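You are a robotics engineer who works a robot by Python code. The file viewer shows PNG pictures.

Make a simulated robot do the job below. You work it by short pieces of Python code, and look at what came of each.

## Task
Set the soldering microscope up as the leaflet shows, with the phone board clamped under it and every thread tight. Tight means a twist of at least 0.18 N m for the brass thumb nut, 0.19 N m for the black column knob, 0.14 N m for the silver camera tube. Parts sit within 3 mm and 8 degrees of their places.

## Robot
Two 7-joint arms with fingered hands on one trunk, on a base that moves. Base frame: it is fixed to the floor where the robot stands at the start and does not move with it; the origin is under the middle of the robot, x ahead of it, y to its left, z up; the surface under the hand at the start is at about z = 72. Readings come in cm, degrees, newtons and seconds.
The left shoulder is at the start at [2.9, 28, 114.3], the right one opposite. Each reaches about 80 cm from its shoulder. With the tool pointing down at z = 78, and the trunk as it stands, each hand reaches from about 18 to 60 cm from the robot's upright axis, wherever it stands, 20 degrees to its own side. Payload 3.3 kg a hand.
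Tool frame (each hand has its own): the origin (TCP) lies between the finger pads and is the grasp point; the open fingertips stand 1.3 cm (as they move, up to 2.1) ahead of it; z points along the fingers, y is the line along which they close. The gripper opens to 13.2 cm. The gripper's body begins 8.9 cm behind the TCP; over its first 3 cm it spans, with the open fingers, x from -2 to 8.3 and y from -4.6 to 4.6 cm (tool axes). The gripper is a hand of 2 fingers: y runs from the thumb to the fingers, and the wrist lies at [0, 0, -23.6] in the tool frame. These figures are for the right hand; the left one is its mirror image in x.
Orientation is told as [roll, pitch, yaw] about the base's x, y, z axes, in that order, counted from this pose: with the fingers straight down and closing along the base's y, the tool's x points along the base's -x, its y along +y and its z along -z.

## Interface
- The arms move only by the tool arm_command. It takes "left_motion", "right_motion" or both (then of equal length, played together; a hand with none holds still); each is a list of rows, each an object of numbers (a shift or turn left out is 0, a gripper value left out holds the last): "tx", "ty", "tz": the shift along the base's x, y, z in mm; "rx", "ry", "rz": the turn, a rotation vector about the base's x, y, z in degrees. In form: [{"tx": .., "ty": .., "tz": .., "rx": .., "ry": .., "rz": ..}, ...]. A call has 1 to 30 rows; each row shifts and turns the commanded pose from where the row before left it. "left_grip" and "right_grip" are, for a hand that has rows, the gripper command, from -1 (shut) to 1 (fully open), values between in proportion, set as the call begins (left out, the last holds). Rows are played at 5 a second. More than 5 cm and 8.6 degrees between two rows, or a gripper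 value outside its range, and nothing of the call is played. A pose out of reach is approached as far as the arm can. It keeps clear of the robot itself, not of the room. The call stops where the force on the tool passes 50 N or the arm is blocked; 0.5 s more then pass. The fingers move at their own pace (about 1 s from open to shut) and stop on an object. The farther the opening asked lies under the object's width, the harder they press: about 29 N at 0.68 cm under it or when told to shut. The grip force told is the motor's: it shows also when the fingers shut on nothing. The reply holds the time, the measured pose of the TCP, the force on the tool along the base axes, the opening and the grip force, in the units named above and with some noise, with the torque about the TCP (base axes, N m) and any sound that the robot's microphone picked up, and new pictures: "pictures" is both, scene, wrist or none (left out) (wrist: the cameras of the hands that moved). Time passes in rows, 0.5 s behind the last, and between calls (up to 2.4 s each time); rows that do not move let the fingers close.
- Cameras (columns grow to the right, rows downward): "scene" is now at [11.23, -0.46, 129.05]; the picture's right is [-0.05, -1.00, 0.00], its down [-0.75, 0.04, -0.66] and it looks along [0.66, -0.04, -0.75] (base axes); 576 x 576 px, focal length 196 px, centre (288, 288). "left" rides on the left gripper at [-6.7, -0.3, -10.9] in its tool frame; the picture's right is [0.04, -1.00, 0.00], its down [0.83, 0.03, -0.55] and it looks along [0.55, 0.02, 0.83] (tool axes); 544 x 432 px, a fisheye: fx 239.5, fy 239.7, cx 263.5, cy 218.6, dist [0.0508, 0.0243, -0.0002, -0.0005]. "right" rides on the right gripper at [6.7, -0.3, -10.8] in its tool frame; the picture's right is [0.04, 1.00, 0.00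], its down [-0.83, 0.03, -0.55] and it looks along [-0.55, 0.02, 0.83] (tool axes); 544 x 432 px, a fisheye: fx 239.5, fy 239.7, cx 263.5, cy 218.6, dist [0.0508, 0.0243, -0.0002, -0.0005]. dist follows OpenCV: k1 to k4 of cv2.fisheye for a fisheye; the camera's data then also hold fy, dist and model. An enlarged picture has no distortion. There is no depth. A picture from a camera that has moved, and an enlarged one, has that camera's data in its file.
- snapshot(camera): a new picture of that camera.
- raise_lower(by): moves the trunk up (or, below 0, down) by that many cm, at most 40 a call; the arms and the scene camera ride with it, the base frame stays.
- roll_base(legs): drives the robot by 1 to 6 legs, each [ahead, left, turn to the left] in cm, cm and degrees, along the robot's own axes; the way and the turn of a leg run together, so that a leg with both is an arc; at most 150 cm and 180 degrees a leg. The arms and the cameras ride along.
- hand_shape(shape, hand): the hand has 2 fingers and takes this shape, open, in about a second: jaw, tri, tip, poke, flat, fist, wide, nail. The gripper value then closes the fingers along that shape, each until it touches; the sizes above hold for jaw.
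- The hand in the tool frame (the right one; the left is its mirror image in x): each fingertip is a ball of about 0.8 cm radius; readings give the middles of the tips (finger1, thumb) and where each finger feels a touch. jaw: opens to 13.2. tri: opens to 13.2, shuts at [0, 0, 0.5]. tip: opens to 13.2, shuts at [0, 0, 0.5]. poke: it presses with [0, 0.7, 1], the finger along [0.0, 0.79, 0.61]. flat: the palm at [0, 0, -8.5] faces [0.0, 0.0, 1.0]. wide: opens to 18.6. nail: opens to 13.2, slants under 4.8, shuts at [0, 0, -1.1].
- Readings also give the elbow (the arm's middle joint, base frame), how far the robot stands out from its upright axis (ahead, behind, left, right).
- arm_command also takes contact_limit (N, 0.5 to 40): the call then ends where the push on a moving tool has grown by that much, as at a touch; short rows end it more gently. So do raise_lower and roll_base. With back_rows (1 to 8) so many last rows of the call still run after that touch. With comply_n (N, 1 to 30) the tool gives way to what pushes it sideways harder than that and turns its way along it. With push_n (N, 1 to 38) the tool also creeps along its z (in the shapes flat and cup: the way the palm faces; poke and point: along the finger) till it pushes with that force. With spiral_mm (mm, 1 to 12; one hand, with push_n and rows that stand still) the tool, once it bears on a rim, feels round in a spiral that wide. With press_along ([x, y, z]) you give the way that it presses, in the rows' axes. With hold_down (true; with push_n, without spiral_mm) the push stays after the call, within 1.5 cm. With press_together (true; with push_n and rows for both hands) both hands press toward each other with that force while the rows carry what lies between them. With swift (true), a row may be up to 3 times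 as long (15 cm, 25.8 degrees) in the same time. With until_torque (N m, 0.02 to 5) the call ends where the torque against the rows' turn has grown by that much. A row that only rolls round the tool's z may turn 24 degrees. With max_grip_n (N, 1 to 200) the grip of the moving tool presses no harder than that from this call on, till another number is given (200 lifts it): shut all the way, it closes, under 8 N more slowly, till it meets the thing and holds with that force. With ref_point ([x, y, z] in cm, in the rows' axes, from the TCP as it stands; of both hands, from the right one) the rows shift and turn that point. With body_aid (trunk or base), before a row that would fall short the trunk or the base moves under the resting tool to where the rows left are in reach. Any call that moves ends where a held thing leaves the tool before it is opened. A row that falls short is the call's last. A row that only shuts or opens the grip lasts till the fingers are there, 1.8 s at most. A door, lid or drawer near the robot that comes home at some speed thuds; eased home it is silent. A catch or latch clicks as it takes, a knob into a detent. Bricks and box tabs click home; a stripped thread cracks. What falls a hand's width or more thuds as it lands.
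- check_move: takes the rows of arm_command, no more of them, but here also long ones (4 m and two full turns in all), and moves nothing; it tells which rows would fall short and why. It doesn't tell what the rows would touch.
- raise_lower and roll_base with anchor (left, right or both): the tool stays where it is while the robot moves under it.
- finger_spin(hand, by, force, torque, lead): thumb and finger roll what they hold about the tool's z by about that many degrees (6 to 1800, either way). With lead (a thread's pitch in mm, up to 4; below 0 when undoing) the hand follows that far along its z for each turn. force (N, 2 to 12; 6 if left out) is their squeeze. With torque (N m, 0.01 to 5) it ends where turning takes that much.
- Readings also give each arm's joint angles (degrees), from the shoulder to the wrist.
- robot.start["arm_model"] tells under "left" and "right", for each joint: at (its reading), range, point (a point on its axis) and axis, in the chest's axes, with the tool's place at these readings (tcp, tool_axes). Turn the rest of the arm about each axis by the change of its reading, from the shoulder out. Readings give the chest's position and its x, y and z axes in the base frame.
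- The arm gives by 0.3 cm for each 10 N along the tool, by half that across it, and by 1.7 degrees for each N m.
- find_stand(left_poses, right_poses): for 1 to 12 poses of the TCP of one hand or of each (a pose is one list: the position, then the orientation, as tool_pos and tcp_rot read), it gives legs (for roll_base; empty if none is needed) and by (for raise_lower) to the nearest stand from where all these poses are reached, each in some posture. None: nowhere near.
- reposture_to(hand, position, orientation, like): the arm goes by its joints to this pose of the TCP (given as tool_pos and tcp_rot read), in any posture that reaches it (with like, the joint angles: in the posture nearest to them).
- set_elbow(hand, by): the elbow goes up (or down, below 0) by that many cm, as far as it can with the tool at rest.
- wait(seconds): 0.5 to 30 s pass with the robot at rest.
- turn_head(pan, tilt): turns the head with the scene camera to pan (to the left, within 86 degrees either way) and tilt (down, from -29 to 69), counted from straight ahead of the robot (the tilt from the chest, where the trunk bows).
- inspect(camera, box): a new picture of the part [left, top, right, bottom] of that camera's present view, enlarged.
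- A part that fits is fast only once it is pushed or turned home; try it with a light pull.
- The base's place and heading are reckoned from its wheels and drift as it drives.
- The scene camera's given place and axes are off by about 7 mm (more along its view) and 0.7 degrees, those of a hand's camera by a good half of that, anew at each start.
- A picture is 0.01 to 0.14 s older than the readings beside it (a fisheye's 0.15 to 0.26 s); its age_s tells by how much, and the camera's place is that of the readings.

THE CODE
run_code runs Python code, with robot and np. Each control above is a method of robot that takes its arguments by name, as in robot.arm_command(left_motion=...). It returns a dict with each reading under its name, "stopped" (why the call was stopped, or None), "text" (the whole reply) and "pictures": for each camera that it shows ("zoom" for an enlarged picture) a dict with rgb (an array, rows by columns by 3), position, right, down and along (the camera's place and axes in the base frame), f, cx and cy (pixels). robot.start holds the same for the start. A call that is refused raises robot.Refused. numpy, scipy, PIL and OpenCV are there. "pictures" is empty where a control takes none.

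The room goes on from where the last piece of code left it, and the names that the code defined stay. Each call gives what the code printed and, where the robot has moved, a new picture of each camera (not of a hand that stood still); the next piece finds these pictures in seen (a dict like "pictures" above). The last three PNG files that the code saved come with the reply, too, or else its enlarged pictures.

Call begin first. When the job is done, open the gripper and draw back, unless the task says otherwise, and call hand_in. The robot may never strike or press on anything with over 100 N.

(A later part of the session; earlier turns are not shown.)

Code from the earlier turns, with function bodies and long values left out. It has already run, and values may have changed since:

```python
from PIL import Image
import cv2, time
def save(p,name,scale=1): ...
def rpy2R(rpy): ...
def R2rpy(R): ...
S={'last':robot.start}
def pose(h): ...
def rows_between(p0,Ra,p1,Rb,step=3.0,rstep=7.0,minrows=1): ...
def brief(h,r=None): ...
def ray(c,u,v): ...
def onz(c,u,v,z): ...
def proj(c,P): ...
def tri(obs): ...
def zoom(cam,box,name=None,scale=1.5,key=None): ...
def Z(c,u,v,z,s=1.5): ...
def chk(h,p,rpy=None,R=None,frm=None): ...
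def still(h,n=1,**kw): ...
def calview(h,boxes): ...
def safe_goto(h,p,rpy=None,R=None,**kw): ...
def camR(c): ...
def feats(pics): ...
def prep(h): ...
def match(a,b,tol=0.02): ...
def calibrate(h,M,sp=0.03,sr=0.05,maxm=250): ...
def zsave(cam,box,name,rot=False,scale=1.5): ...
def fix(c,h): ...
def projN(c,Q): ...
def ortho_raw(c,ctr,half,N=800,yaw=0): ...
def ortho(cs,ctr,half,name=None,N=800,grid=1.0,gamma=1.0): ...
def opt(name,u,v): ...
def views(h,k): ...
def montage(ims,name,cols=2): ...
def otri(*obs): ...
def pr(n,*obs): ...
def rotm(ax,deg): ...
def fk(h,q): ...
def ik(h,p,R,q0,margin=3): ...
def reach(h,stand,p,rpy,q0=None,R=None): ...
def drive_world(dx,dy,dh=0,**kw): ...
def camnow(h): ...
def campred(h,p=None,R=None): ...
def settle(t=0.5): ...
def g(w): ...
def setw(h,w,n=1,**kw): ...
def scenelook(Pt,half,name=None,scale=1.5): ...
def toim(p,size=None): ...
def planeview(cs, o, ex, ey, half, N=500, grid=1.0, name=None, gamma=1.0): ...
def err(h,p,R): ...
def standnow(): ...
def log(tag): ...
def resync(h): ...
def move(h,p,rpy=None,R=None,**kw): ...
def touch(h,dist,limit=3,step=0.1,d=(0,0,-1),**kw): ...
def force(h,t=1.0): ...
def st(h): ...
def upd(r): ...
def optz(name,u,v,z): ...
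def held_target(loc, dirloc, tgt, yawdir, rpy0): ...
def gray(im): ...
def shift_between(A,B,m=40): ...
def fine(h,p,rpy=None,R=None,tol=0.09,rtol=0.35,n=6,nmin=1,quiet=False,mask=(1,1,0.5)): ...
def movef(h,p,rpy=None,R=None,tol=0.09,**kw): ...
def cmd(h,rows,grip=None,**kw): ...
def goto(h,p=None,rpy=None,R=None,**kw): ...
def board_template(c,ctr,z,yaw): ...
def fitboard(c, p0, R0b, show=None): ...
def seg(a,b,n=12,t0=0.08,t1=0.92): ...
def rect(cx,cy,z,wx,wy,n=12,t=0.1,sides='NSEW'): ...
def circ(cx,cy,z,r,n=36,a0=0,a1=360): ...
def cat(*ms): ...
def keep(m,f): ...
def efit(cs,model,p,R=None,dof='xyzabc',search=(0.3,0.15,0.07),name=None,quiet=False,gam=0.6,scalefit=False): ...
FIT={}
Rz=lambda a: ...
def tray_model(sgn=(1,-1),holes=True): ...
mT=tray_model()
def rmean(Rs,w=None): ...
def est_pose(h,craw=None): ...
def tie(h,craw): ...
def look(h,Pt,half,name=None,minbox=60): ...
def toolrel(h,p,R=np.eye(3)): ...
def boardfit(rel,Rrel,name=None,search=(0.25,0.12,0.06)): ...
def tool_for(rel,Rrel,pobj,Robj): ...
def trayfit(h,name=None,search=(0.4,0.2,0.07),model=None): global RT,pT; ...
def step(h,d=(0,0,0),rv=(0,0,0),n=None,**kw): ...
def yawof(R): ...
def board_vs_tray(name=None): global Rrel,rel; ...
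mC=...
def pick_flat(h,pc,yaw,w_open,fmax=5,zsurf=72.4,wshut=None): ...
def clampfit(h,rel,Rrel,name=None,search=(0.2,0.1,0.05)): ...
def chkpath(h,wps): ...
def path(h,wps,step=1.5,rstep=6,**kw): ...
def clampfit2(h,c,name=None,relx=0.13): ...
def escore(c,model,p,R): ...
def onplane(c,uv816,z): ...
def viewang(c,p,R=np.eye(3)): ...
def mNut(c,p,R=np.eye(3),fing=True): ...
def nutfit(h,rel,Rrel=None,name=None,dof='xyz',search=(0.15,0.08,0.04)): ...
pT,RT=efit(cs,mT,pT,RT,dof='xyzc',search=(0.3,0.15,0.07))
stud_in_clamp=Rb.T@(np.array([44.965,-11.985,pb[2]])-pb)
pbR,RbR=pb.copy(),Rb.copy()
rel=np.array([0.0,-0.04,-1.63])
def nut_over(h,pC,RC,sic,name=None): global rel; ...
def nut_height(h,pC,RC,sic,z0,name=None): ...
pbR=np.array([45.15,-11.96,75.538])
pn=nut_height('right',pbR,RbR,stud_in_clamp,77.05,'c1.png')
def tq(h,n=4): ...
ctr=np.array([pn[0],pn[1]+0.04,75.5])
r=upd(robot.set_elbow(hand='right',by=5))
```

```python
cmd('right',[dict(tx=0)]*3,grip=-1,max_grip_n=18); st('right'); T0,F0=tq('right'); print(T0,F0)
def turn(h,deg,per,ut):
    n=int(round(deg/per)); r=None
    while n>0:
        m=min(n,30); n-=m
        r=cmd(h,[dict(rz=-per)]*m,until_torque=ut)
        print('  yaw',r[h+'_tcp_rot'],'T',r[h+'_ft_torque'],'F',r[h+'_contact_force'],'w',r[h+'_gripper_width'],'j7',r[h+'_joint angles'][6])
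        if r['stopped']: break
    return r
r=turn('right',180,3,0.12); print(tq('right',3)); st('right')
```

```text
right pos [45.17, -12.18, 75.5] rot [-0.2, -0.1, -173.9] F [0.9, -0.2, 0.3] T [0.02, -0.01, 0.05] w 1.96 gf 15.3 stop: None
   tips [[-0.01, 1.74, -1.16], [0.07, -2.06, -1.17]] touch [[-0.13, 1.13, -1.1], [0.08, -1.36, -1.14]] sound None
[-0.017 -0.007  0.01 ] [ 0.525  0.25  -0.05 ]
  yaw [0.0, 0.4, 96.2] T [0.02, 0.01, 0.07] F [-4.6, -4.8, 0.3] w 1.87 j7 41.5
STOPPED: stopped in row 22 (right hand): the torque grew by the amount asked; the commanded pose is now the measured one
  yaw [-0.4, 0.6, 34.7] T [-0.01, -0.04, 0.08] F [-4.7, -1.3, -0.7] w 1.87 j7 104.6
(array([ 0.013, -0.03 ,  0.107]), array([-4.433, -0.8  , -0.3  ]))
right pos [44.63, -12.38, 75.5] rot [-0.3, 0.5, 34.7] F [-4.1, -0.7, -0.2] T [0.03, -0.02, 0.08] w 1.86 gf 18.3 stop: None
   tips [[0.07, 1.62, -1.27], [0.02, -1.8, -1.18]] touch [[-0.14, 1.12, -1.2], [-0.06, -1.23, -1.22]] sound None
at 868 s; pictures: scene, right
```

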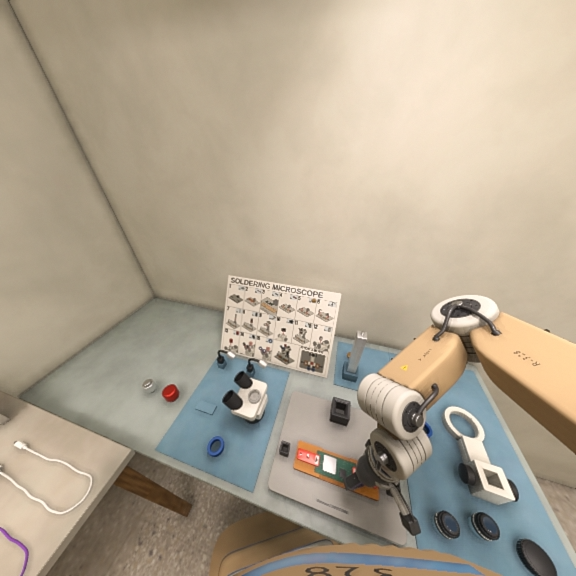

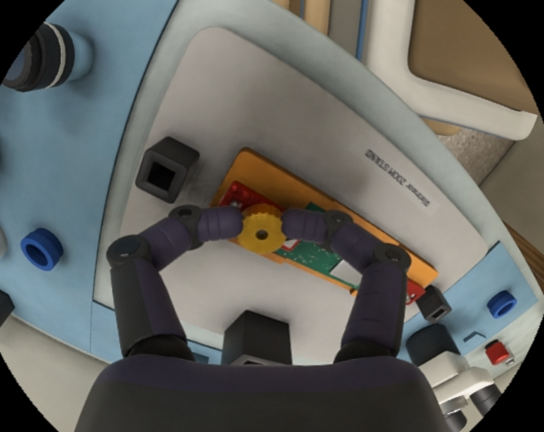

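```python
rel2,Rrel,pn2,Rn=nutfit('right',np.array([-0.35,0,-1.55]),dof='xy',name='c0.png',search=(0.3,0.15,0.05))
setw('right',3.6,3); settle(); st('right')
rel2,Rrel,pn2,Rn=nutfit('right',rel2,dof='xy',name='c1.png',search=(0.4,0.2,0.05))
print(tq('right',2))
```

```text
fit [ 45.118 -11.958  77.043] rpy [-0.36  0.55 34.7 ] sc 1.000 inl 53/64 med 0.006
   rel [-0.524  0.092 -1.552] axis [0.004 0.011 1.   ]
right pos [44.62, -12.4, 75.5] rot [-0.4, 0.5, 34.5] F [0.2, 1.0, 0.3] T [-0.03, 0.01, 0.0] w 3.49 gf 0.1 stop: None
   tips [[0.06, 2.65, -1.07], [0.01, -2.71, -1.05]] touch None sound None
fit [ 45.129 -11.962  77.043] rpy [-0.39  0.55 34.63] sc 1.000 inl 51/64 med 0.006
   rel [-0.542  0.096 -1.552] axis [0.004 0.011 1.   ]
(array([ 0.015,  0.005, -0.015]), array([ 0.1, -0.9,  0.1]))
at 872 s; pictures: scene, right, c0.png, c1.png
```

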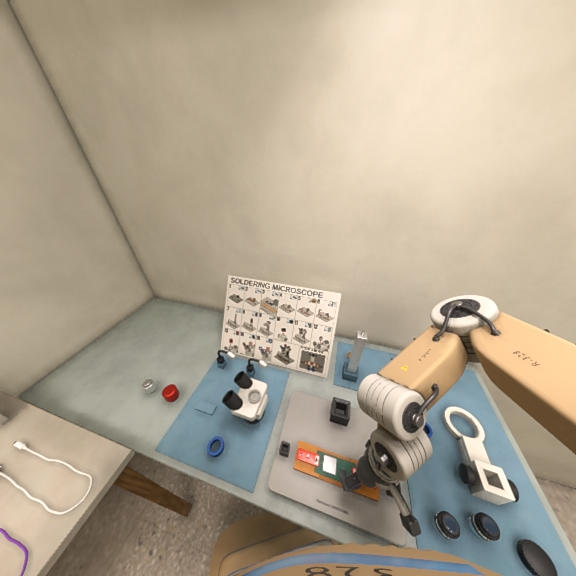

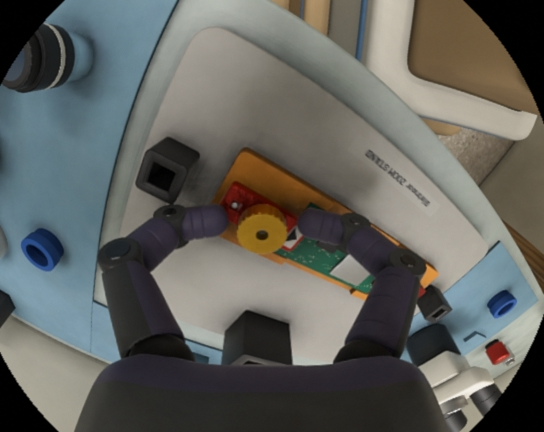

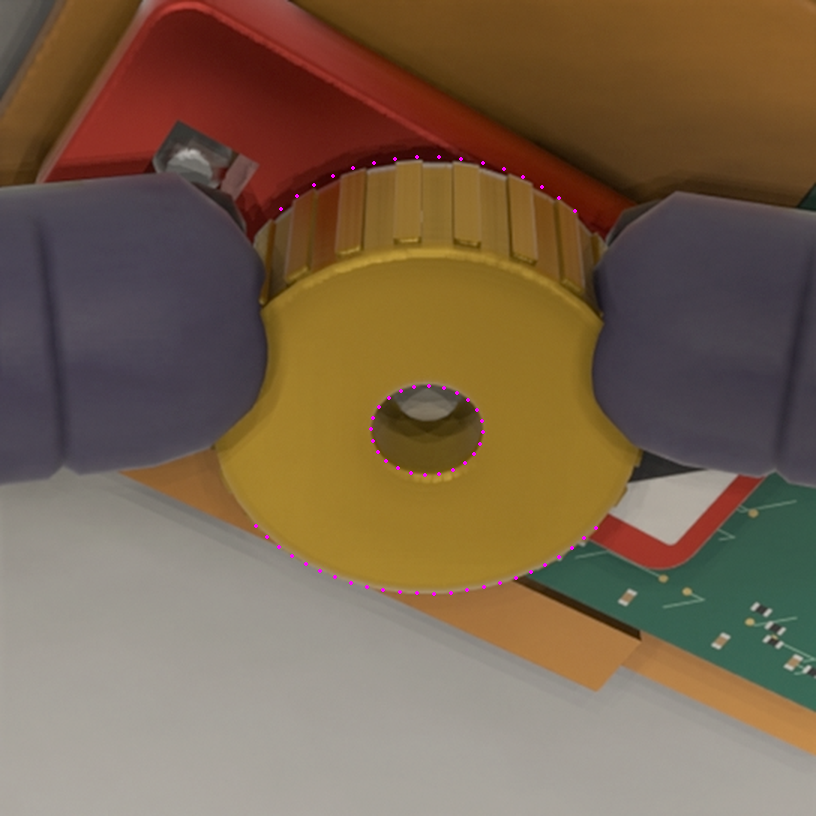

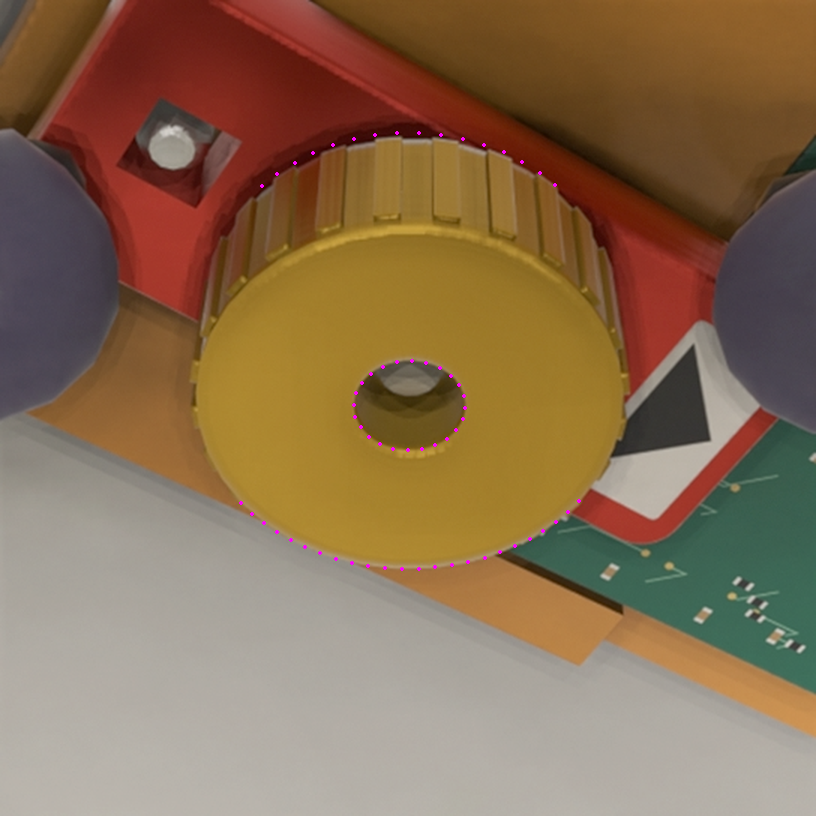

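```python
def centre_on(h,fitf,rel,zt,yaw,tol=0.06,n=4):
    for i in range(n):
        settle(); rel,_,pn,_=fitf(h,rel,dof='xy',search=(0.3,0.15,0.05))
        p,R=S['est_'+h]; d=R@np.array([rel[0],rel[1]+0.05,0]); dz=zt-p[2]
        if np.hypot(d[0],d[1])<tol and abs(dz)<0.12: break
        cmd(h,[dict(tx=float(d[0]*10),ty=float(d[1]*10),tz=float(dz*10)),dict(tx=0)],contact_limit=4); rel=np.array([0,-0.05,rel[2]+dz])
    return rel
resync('right')
goto('right',[45.13,-11.98,75.52],rpy=[0,0,35],step=0.3)
goto('right',[45.13,-11.98,75.52],rpy=[0,0,120],rstep=8,contact_limit=3)
rel=centre_on('right',nutfit,np.array([0,0,-1.52]),75.52,120)
cmd('right',[dict(tx=0)]*4,grip=-1,max_grip_n=18); T0,F0=tq('right',3); print(T0,F0)
def twist(h,target,dang=8,nmax=8,T0=np.zeros(3),per=2):
    for i in range(nmax):
        r=cmd(h,[dict(rz=-per)]*int(dang/per))
        T,F=tq(h,2); T=T-T0; p,R=pose(h)
        print(' yaw %.1f'%S['last'][h+'_tcp_rot'][2],'p',p,'Tz %.3f'%T[2],'F',F,'w',S['last'][h+'_gripper_width'],'gf',S['last'][h+'_grasp_force'])
        if T[2]>target or np.hypot(F[0],F[1])>6: break
    return T[2]
twist('right',0.2,dang=8,nmax=6)
rel2,Rrel,pn2,Rn=nutfit('right',rel,dof='xy',name='c1.png',search=(0.3,0.15,0.05))
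```

```text
right pos [45.34, -11.98, 75.53] rot [0.0, 0.0, 34.4] F [0.1, -0.1, 0.2] T [0.0, -0.04, -0.01] w 3.49 gf 0.1 stop: None
right pos [45.23, -12.05, 75.55] rot [0.4, 0.2, 120.2] F [0.9, 0.0, -0.7] T [-0.01, 0.01, 0.0] w 3.49 gf 0.1 stop: None
fit [ 45.163 -12.148  77.041] rpy [  0.25   0.11 120.01] sc 1.000 inl 42/64 med 0.009
   rel [ 0.102  0.197 -1.519] axis [0.003 0.004 1.   ]
fit [ 45.231 -12.099  77.   ] rpy [  0.27   0.11 119.94] sc 1.000 inl 38/64 med 0.016
   rel [ 0.043 -0.071 -1.52 ] axis [0.003 0.004 1.   ]
[ 0.013 -0.03  -0.033] [ 0.267 -0.2   -0.267]
 yaw 112.5 p [ 45.11 -12.07  75.47] Tz 0.125 F [-2.   -0.5   0.45] w 1.88 gf 18.4
 yaw 104.5 p [ 45.09 -12.07  75.49] Tz 0.215 F [0.8  1.15 0.35] w 1.89 gf 18.5
fit [ 45.143 -12.065  77.022] rpy [  0.26   0.02 104.39] sc 1.000 inl 58/64 med 0.006
   rel [-0.013 -0.014 -1.52 ] axis [0.004 0.001 1.   ]
at 885 s; pictures: scene, right, c1.png
```

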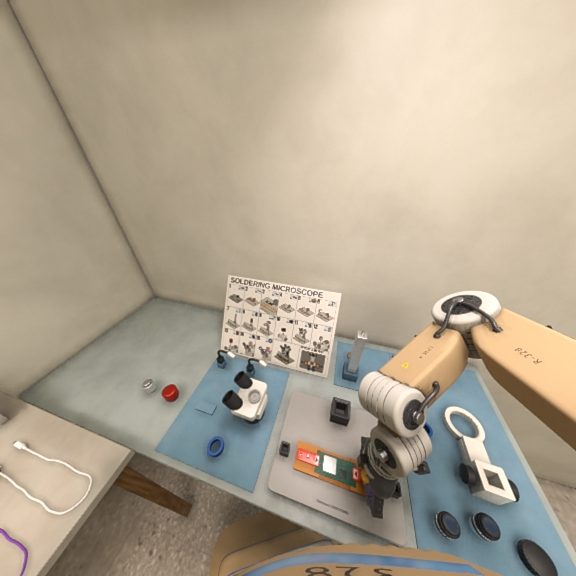

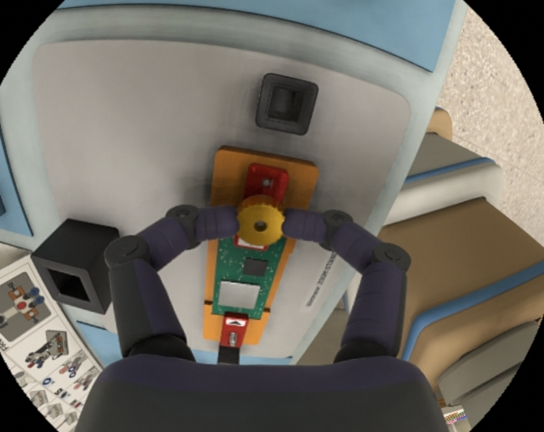

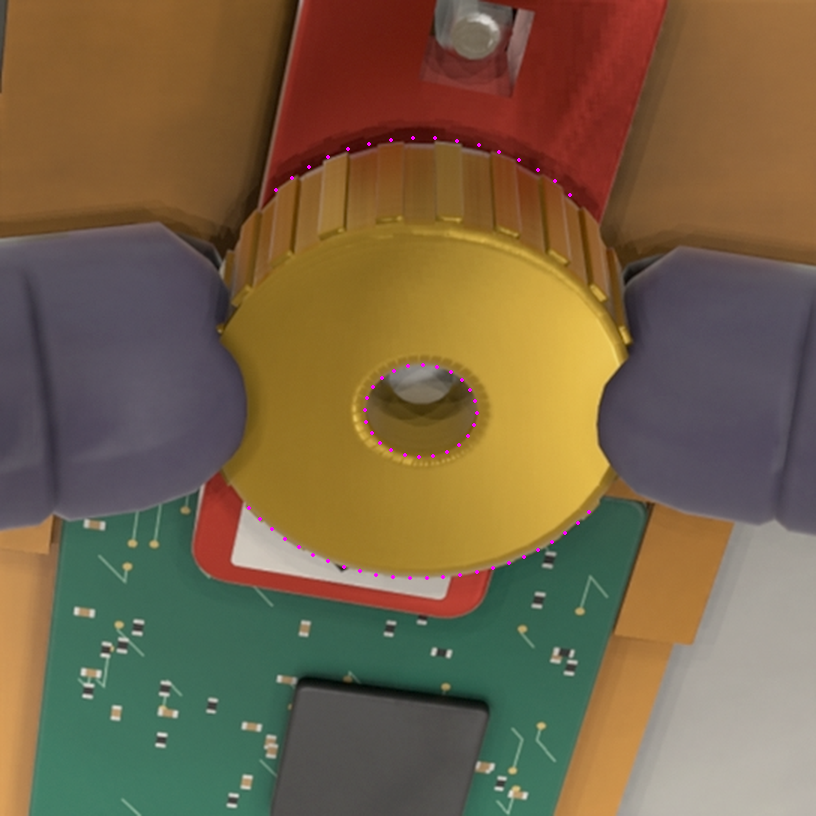

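```python
print(tq('right',6))
cmd('right',[dict(rz=-2)]*2); print(tq('right',8)); st('right')
```

```text
(array([-0.005, -0.01 ,  0.205]), array([ 0.883,  1.15 , -0.05 ]))
(array([0.03 , 0.013, 0.073]), array([ 0.287, -2.2  ,  0.338]))
right pos [45.01, -12.08, 75.47] rot [0.2, 0.1, 100.2] F [0.3, -2.1, 1.0] T [0.02, 0.03, 0.06] w 1.89 gf 18.7 stop: None
   tips [[0.01, 1.6, -1.13], [0.0, -1.95, -1.26]] touch [[-0.11, 1.14, -1.09], [-0.32, -1.48, -1.19]] sound None
at 893 s; pictures: scene, right
```

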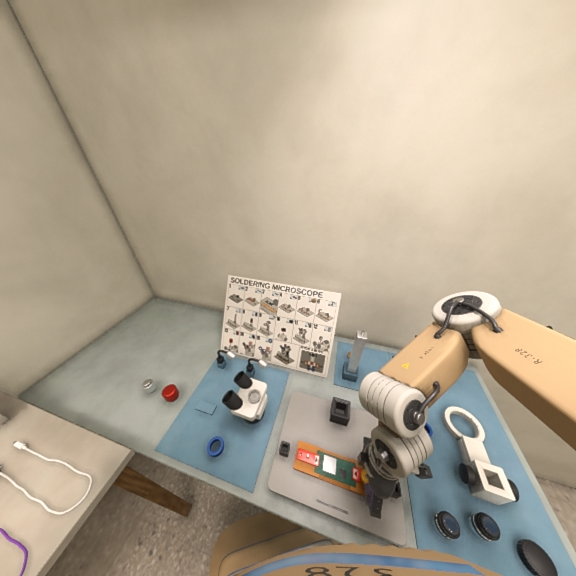

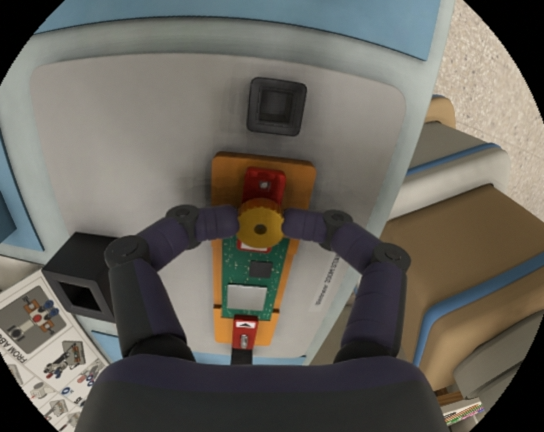

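```python
print(S['last']['text'][-600:])
def knurl(c,pn,r=1.29,dz=-0.55,name=None,span=55):
    a0=viewang(c,pn); a=np.radians(a0+np.linspace(-span,span,441))
    im=cv2.GaussianBlur(np.asarray(c['rgb']).astype(np.float32),(0,0),0.7); rows=[]
    for z in np.linspace(0.0,-1.1,45):
        uv=projN(c,pn+np.c_[r*np.cos(a),r*np.sin(a),np.full(len(a),z)]).astype(np.float32)
        rows.append(cv2.remap(im,uv[None,:,0],uv[None,:,1],cv2.INTER_LINEAR)[0])
    A=np.array(rows); ang=np.degrees(a)
    prof=A[8:36].mean(0).mean(1); e=np.abs(np.gradient(prof))
    out=[]
    for N in (20,22,24,26,28):
        z=np.sum(e*np.hanning(len(e))*np.exp(1j*2*N*a)); out.append((N,round(abs(z),1)))
    return A,ang,out
import copy
rel2,Rrel,pn3,Rn=nutfit('right',rel,dof='xy',name='c0.png',search=(0.3,0.15,0.05))
Image.open('c1.png').save('c2.png')
```

```text
ue: [0.02, 0.03, 0.06]
right_gripper_width: 1.89
right_grasp_force: 18.7
right_shape: nail
right_fingertips: [[0.01, 1.6, -1.13], [0.0, -1.95, -1.26]]
right_touch: [[-0.11, 1.14, -1.09], [-0.32, -1.48, -1.19]]
right_joint angles: [77.5, 25.8, -121.5, 132.7, -69.2, -34.1, 38.1]
right_elbow: [62.42, -20.56, 112.76]
trunk travel left (down, up): [-48.6, 27.5]
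robot x, y, heading: [17.26, -5.05, 34.3]
stands out: [36.2, 30.3, 62.5, 45.3]
chest position: [17.74, -4.22, 120.32]
chest axes: [[0.8259, 0.5633, -0.0257], [-0.5635, 0.8261, -0.0007], [0.0208, 0.0151, 0.9997]]
head pan, tilt: [-12.0, 35.1]
fit [ 45.09  -11.926  77.031] rpy [  0.19   0.09 100.24] sc 1.000 inl 58/64 med 0.004
   rel [-0.198 -0.002 -1.52 ] axis [0.003 0.002 1.   ]
at 893 s; pictures: c0.png, c2.png
```

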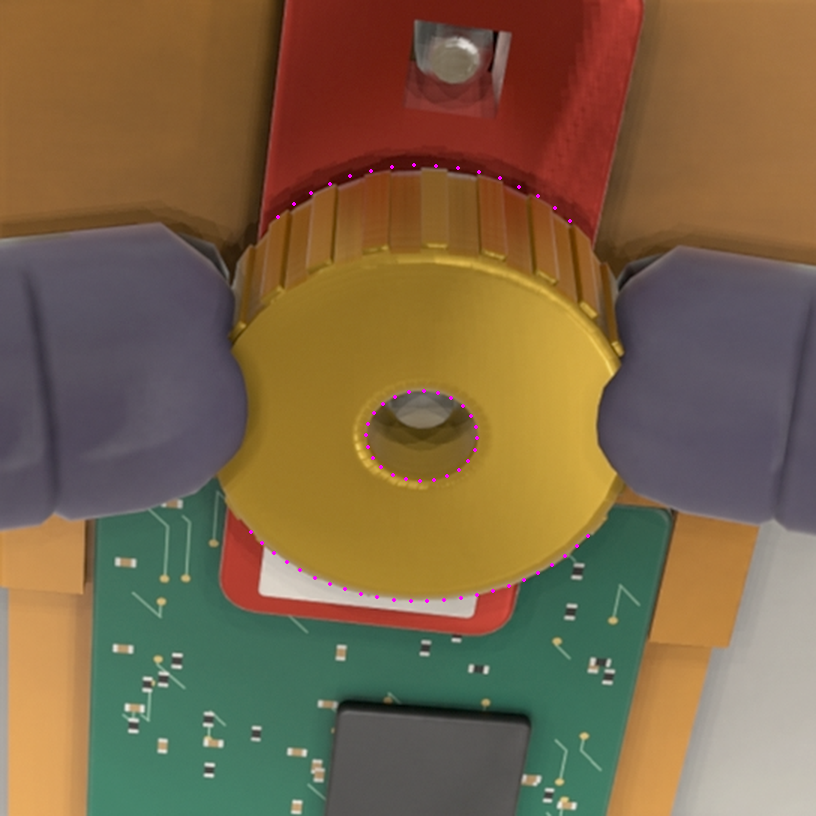

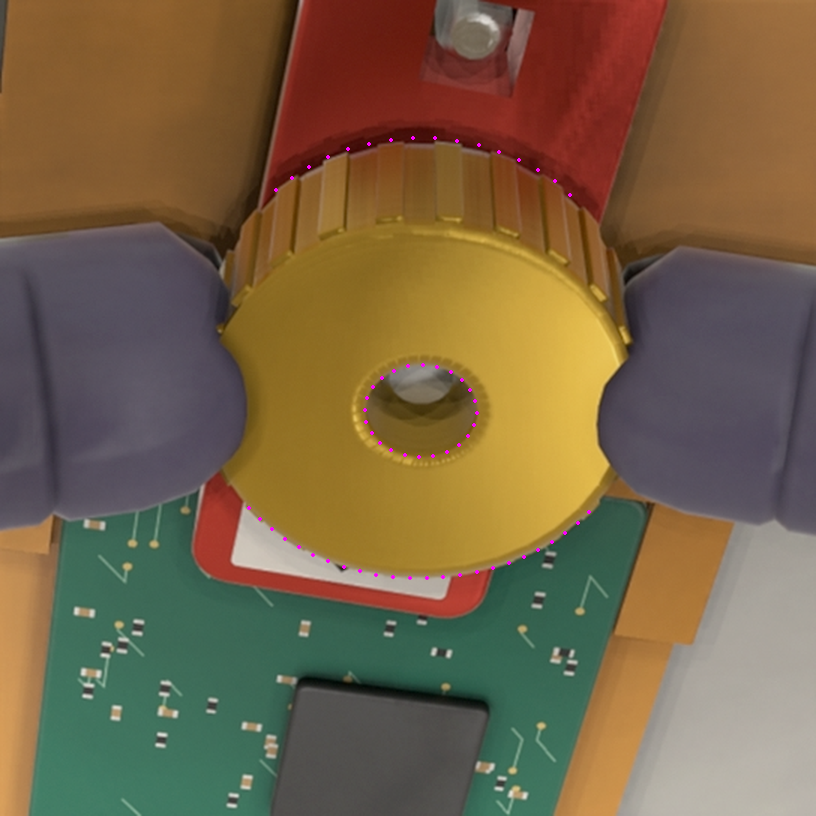

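```python
def knurl_angle(c,pn,r=1.3):
    a0=viewang(c,pn); a=np.radians(a0+np.linspace(-50,50,401))
    im=cv2.GaussianBlur(np.asarray(c['rgb']).astype(np.float32),(0,0),0.7); rows=[]
    for z in np.linspace(-0.2,-0.9,20):
        uv=projN(c,pn+np.c_[r*np.cos(a),r*np.sin(a),np.full(len(a),z)]).astype(np.float32)
        rows.append(cv2.remap(im,uv[None,:,0],uv[None,:,1],cv2.INTER_LINEAR)[0])
    prof=np.array(rows).mean(0).mean(1); e=np.abs(np.gradient(prof))
    z=np.sum(e*np.hanning(len(e))*np.exp(1j*48*a)); return np.degrees(np.angle(z))/48
def nutang(h,rel):
    p,R=pose(h); c=look(h,p+R@rel,2.4); p,R=c['tool']
    pn,_=efit([c],mNut(c,p+R@rel),p+R@rel,dof='xy',search=(0.3,0.15,0.05),quiet=True)
    return round(knurl_angle(c,pn),1),R.T@(pn-p)
setw('right',3.5,3); resync('right')
goto('right',[45.13,-12.0,75.52],rpy=[0,0,120],rstep=8,contact_limit=3)
rel=centre_on('right',nutfit,np.array([0,0,-1.52]),75.52,120,tol=0.07)
cmd('right',[dict(tx=0)]*5,grip=-1,max_grip_n=30); T0,F0=tq('right',3); print(T0,F0); st('right'); print(nutang('right',rel))
for i in range(7):
    cmd('right',[dict(rz=-2)]*2); T,F=tq('right',3); print('yaw',S['last']['right_tcp_rot'][2],'Tz %.3f'%T[2],F,nutang('right',rel),S['last']['right_grasp_force'])
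    if T[2]>0.24 or np.hypot(F[0],F[1])>6: break
```

```text
right pos [44.99, -11.83, 75.41] rot [0.3, 0.1, 120.4] F [-0.2, 0.5, -0.4] T [0.01, 0.0, 0.0] w 3.6 gf 0.0 stop: None
fit [ 45.142 -12.055  76.951] rpy [  0.18   0.03 120.23] sc 1.000 inl 35/64 med 0.016
   rel [ 0.187  0.042 -1.52 ] axis [0.002 0.002 1.   ]
fit [ 45.151 -12.064  76.969] rpy [  0.19   0.04 120.23] sc 1.000 inl 36/64 med 0.014
   rel [-0.008  0.056 -1.43 ] axis [0.003 0.002 1.   ]
fit [ 45.122 -11.983  76.958] rpy [  0.18   0.04 120.23] sc 1.000 inl 37/64 med 0.016
   rel [-0.081 -0.065 -1.449] axis [0.002 0.002 1.   ]
fit [ 45.235 -11.987  76.921] rpy [  0.16   0.04 120.24] sc 1.000 inl 38/64 med 0.016
   rel [ 0.049 -0.083 -1.438] axis [0.002 0.002 1.   ]
[ 0.007 -0.03  -0.063] [0.267 0.167 0.1  ]
right pos [45.18, -12.0, 75.41] rot [0.1, -0.1, 120.2] F [0.2, 0.0, 0.4] T [-0.01, -0.05, -0.05] w 1.87 gf 28.8 stop: None
   tips [[-0.09, 1.61, -1.26], [-0.01, -1.91, -1.26]] touch [[0.02, 1.13, -1.19], [-0.02, -1.34, -1.15]] sound None
(np.float64(3.6), array([ 0.017, -0.069, -1.438]))
yaw 116.1 Tz 0.080 [1.1   0.933 0.   ] (np.float64(3.2), array([-0.016, -0.067, -1.438])) 29.0
yaw 112.6 Tz 0.193 [ 1.433  1.767 -0.333] (np.float64(-2.8), array([-0.002, -0.014, -1.438])) 29.4
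yaw 108.6 Tz 0.217 [ 1.467  1.3   -0.067] (np.float64(2.9), array([-0.012, -0.014, -1.438])) 28.6
yaw 104.3 Tz 0.223 [ 1.933  1.867 -0.3  ] (np.float64(-1.0), array([-0.038, -0.012, -1.438])) 28.9
yaw 100.3 Tz 0.233 [1.533 0.867 0.033] (np.float64(3.3), array([-0.027, -0.013, -1.438])) 29.3
yaw 96.8 Tz 0.227 [1.767 0.7   0.067] (np.float64(0.0), array([-0.047, -0.002, -1.438])) 29.2
yaw 92.6 Tz 0.250 [2.3   1.7   0.433] (np.float64(-3.5), array([-0.051, -0.004, -1.438])) 29.1
at 918 s; pictures: scene, right, 1401_zoom.png, 1406_zoom.png, 1411_zoom.png
```

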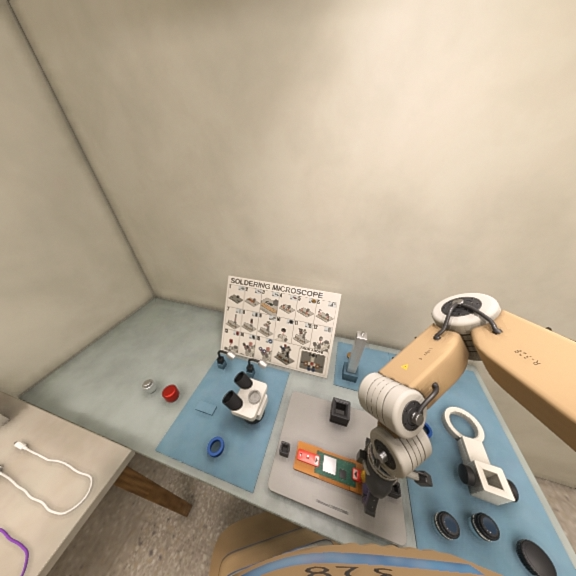

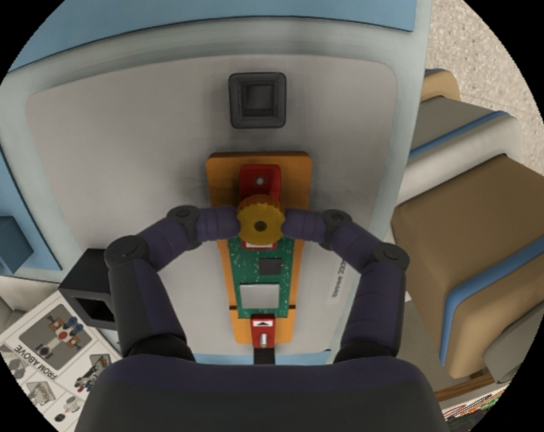

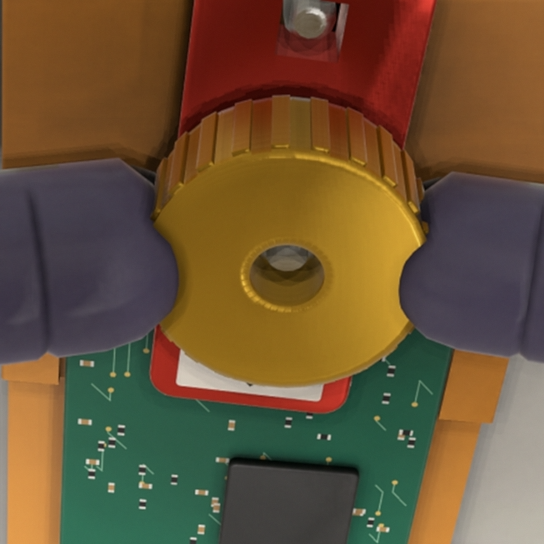

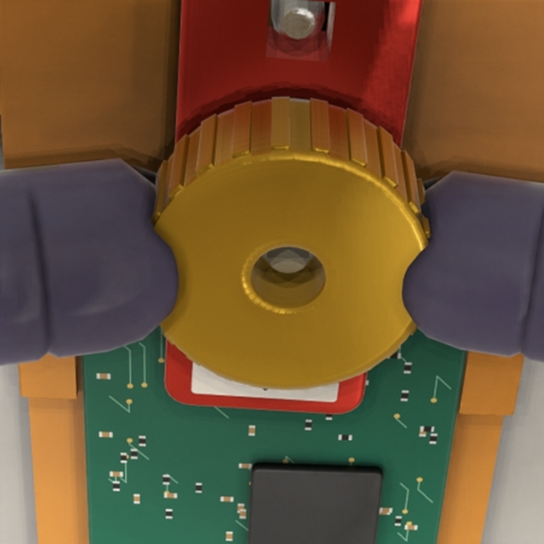

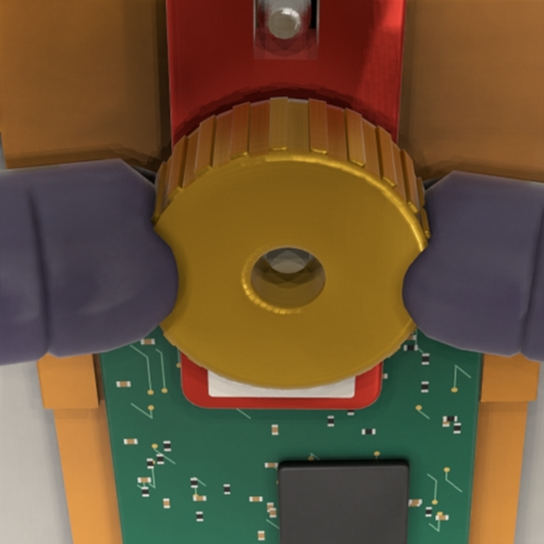

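```python
cmd('right',[dict(rz=-2)]*2); print(tq('right',8))
setw('right',3.8,3); resync('right'); print(tq('right',6))
step('right',(0,0,3.0),n=5); settle()
c=look('right',[45.1,-11.9,76],4.5,'c1.png')
pb,Rb=efit([c],keep(mC,lambda X:X[:,1]<-1.45),pbR,RbR,dof='xy',search=(0.25,0.1,0.05))
cs=[look('right',pT+RT@np.array([0,y,0]),4.3) for y in (6.8,-6.8)]
pT,RT=efit(cs,mT,pT,rotm([0,0,1],5.8),dof='xyzc',search=(0.3,0.15,0.07),name='t.png')
```

```text
(array([-0.025,  0.064,  0.271]), array([ 2.3  ,  1.112, -0.225]))
(array([ 0.002, -0.002,  0.008]), array([ 0.017, -0.017, -0.2  ]))
fit [ 45.153 -11.828  75.538] rpy [0.   0.   4.23] sc 1.000 inl 24/32 med 0.004
fit [44.486 -5.171 74.782] rpy [0.   0.   5.73] sc 1.000 inl 67/152 med 0.001
at 930 s; pictures: scene, right, c1.png, t.png
```

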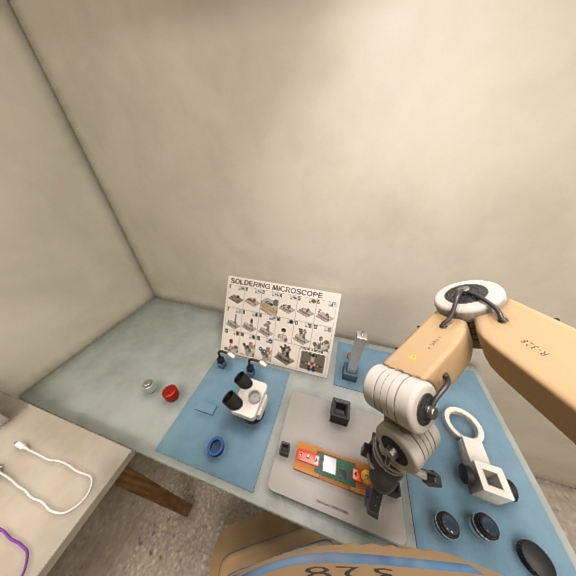

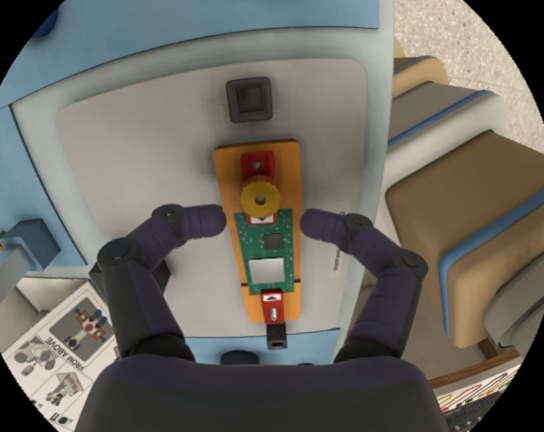

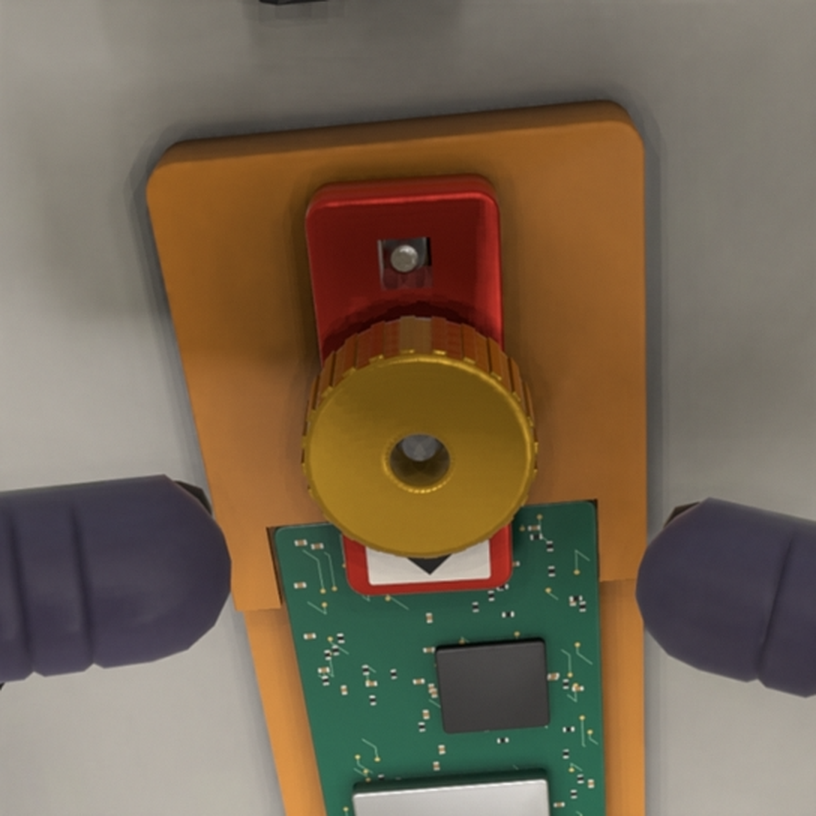

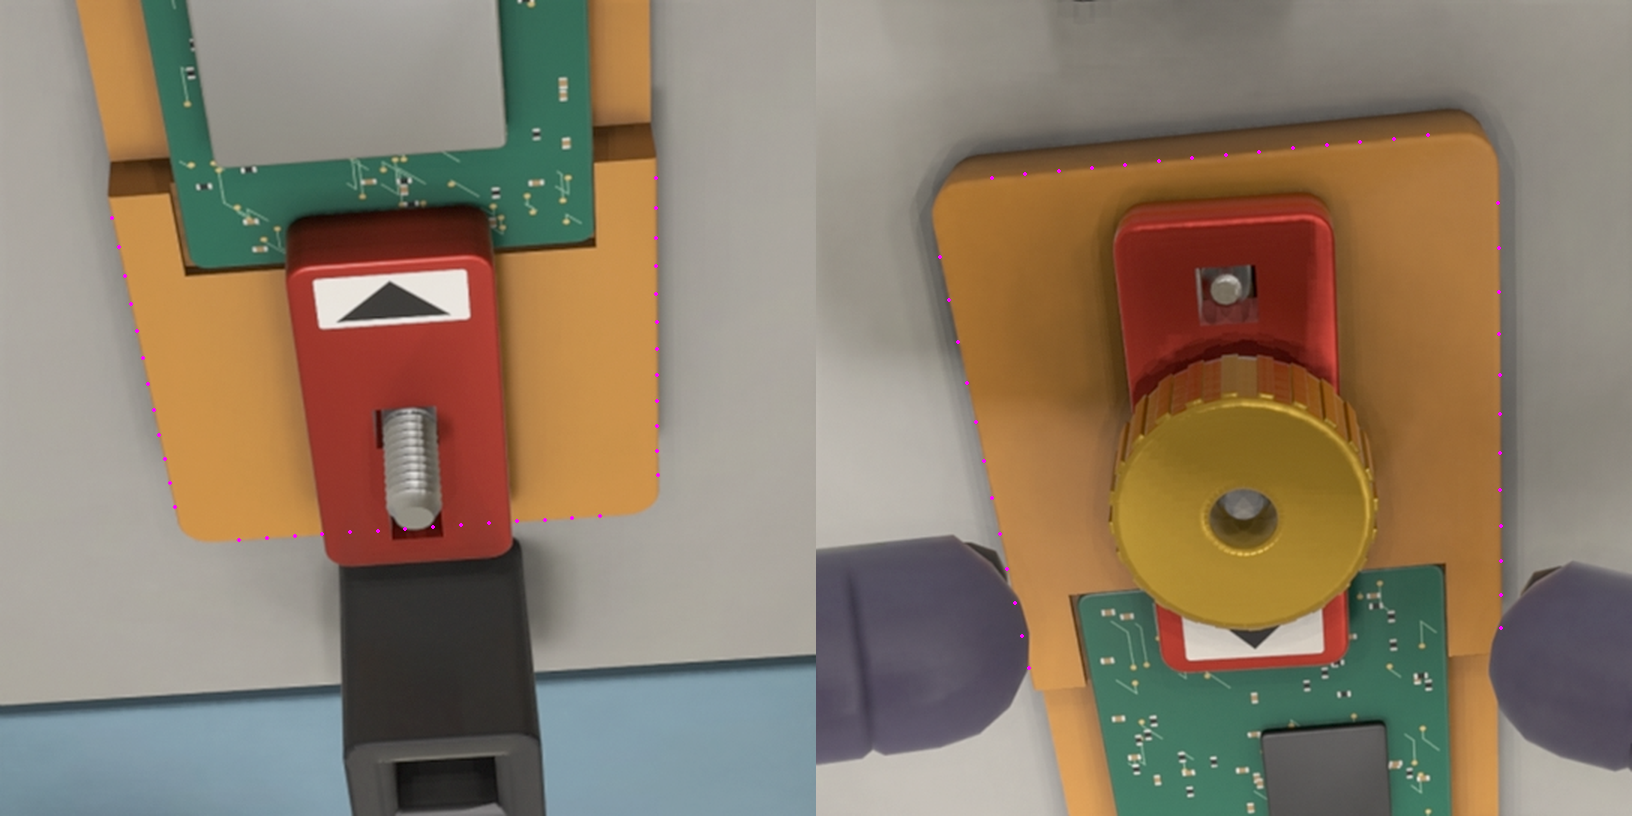

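```python
path('right',[([47,-13,81],[0,0,92]),([60,-18,82],[0,0,96]),([72,-19,84],[0,0,96])],step=3); settle()
ca=look('right',[76,-4,78],14,'r1.png'); can=look('right',[79.7,-4.2,73.9],3.0)
path('right',[([80,-17,82],[0,0,96])],step=2,contact_limit=4); settle()
cb=look('right',[76,-4,78],14,'r2.png'); cbn=look('right',[79.7,-4.2,73.9],3.0)
print(S['last']['right_joint angles'],S['last']['right_elbow'])
```

```text
[94.0, 43.2, -121.1, 63.3, -63.7, 14.4, -38.7] [64.17, -28.82, 120.53]
at 938 s; pictures: scene, right, r1.png, r2.png
```

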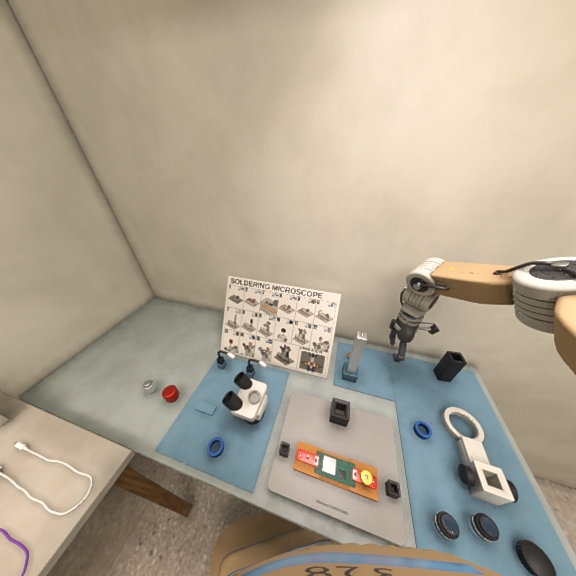

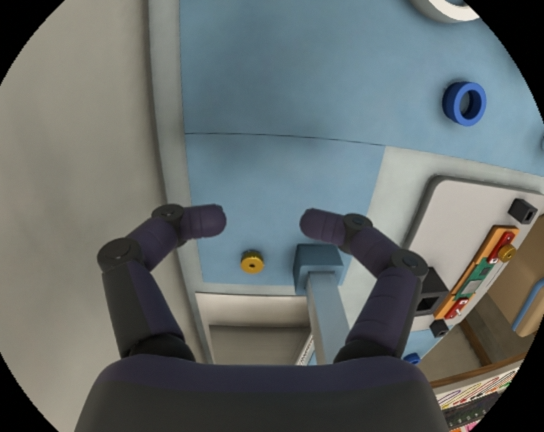

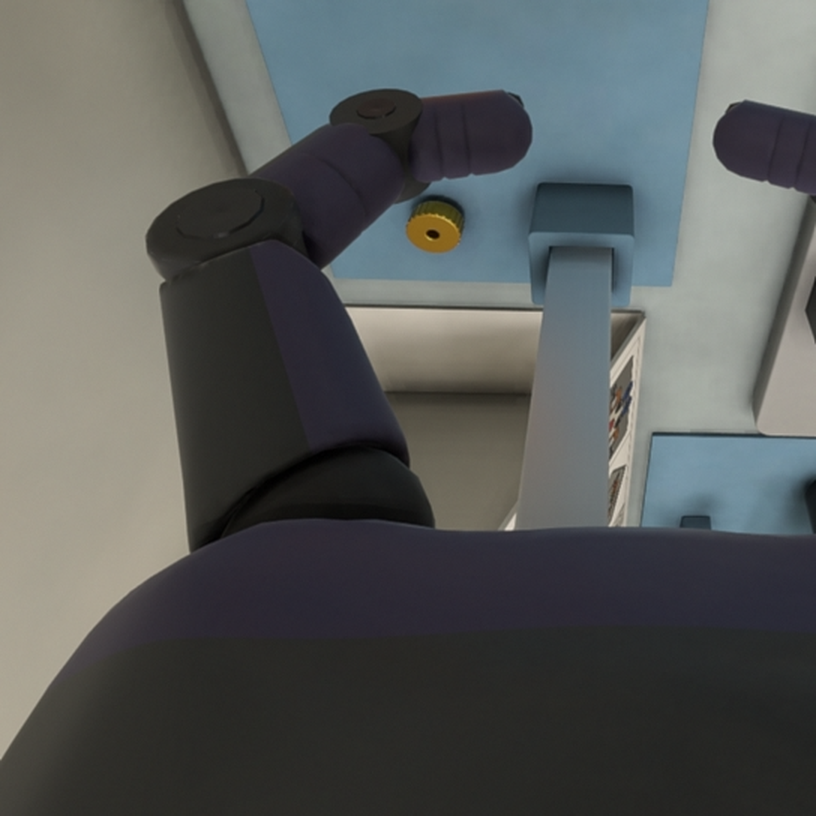

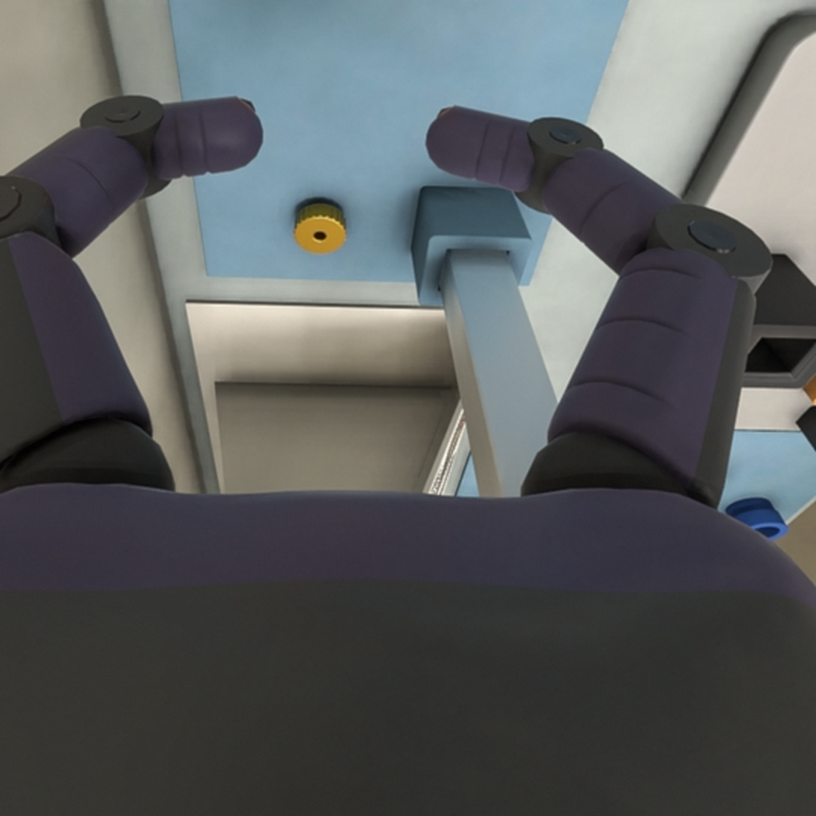

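```python
def ray816(c,uv,S_=816):
    k=c['rgb'].shape[1]/S_; u=(uv[0]+0.5)*k-0.5; v=(uv[1]+0.5)*k-0.5
    d=np.array(c['along'])+np.array(c['right'])*(u-c['cx'])/c['f']+np.array(c['down'])*(v-c['cy'])/c['f']; return d/np.linalg.norm(d)
def tri816(*obs):
    A=np.zeros((3,3));b=np.zeros(3);rs=[]
    for ob in obs:
        c,uv=ob[:2]; o=np.array(c['position']); d=ray816(c,uv,*ob[2:]); Mx=np.eye(3)-np.outer(d,d);A+=Mx;b+=Mx@o;rs.append((o,Mx))
    Pp=np.linalg.solve(A,b); return Pp,[round(float(np.linalg.norm(Mx@(Pp-o))),3) for o,Mx in rs]
print('nut',tri816((ca,(433,234)),(cb,(319,236))))
print('stand',tri816((ca,(529,233)),(cb,(428,236))),tri816((ca,(634,233)),(cb,(532,240))))
print('col',tri816((ca,(549,247)),(cb,(450,250))),tri816((ca,(611,247)),(cb,(510,252))))
print('leaflet foot',onplane(cb,(186,300),72.3),onplane(ca,(645,311),72.3),'wall',onplane(cb,(150,200),72.05),onplane(cb,(110,30),72.05))
z1=scenelook([72.3,-5.6,88],12,'s1.png',816/576)
z2=scenelook([78,-19,100],18,'s2.png',816/576)
```

```text
nut (array([79.314, -4.223, 73.444]), [0.004, 0.004])
stand (array([74.409, -6.821, 75.373]), [0.015, 0.015]) (array([69.667, -7.575, 75.603]), [0.068, 0.068])
col (array([73.421, -6.681, 75.993]), [0.013, 0.013]) (array([70.637, -6.979, 75.972]), [0.029, 0.029])
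leaflet foot [86.522  3.284 72.3  ] [67.531  1.472 72.3  ] wall [88.307 -4.209 72.05 ] [ 89.464 -13.666  72.05 ]
at 938 s; pictures: s1.png, s2.png
```

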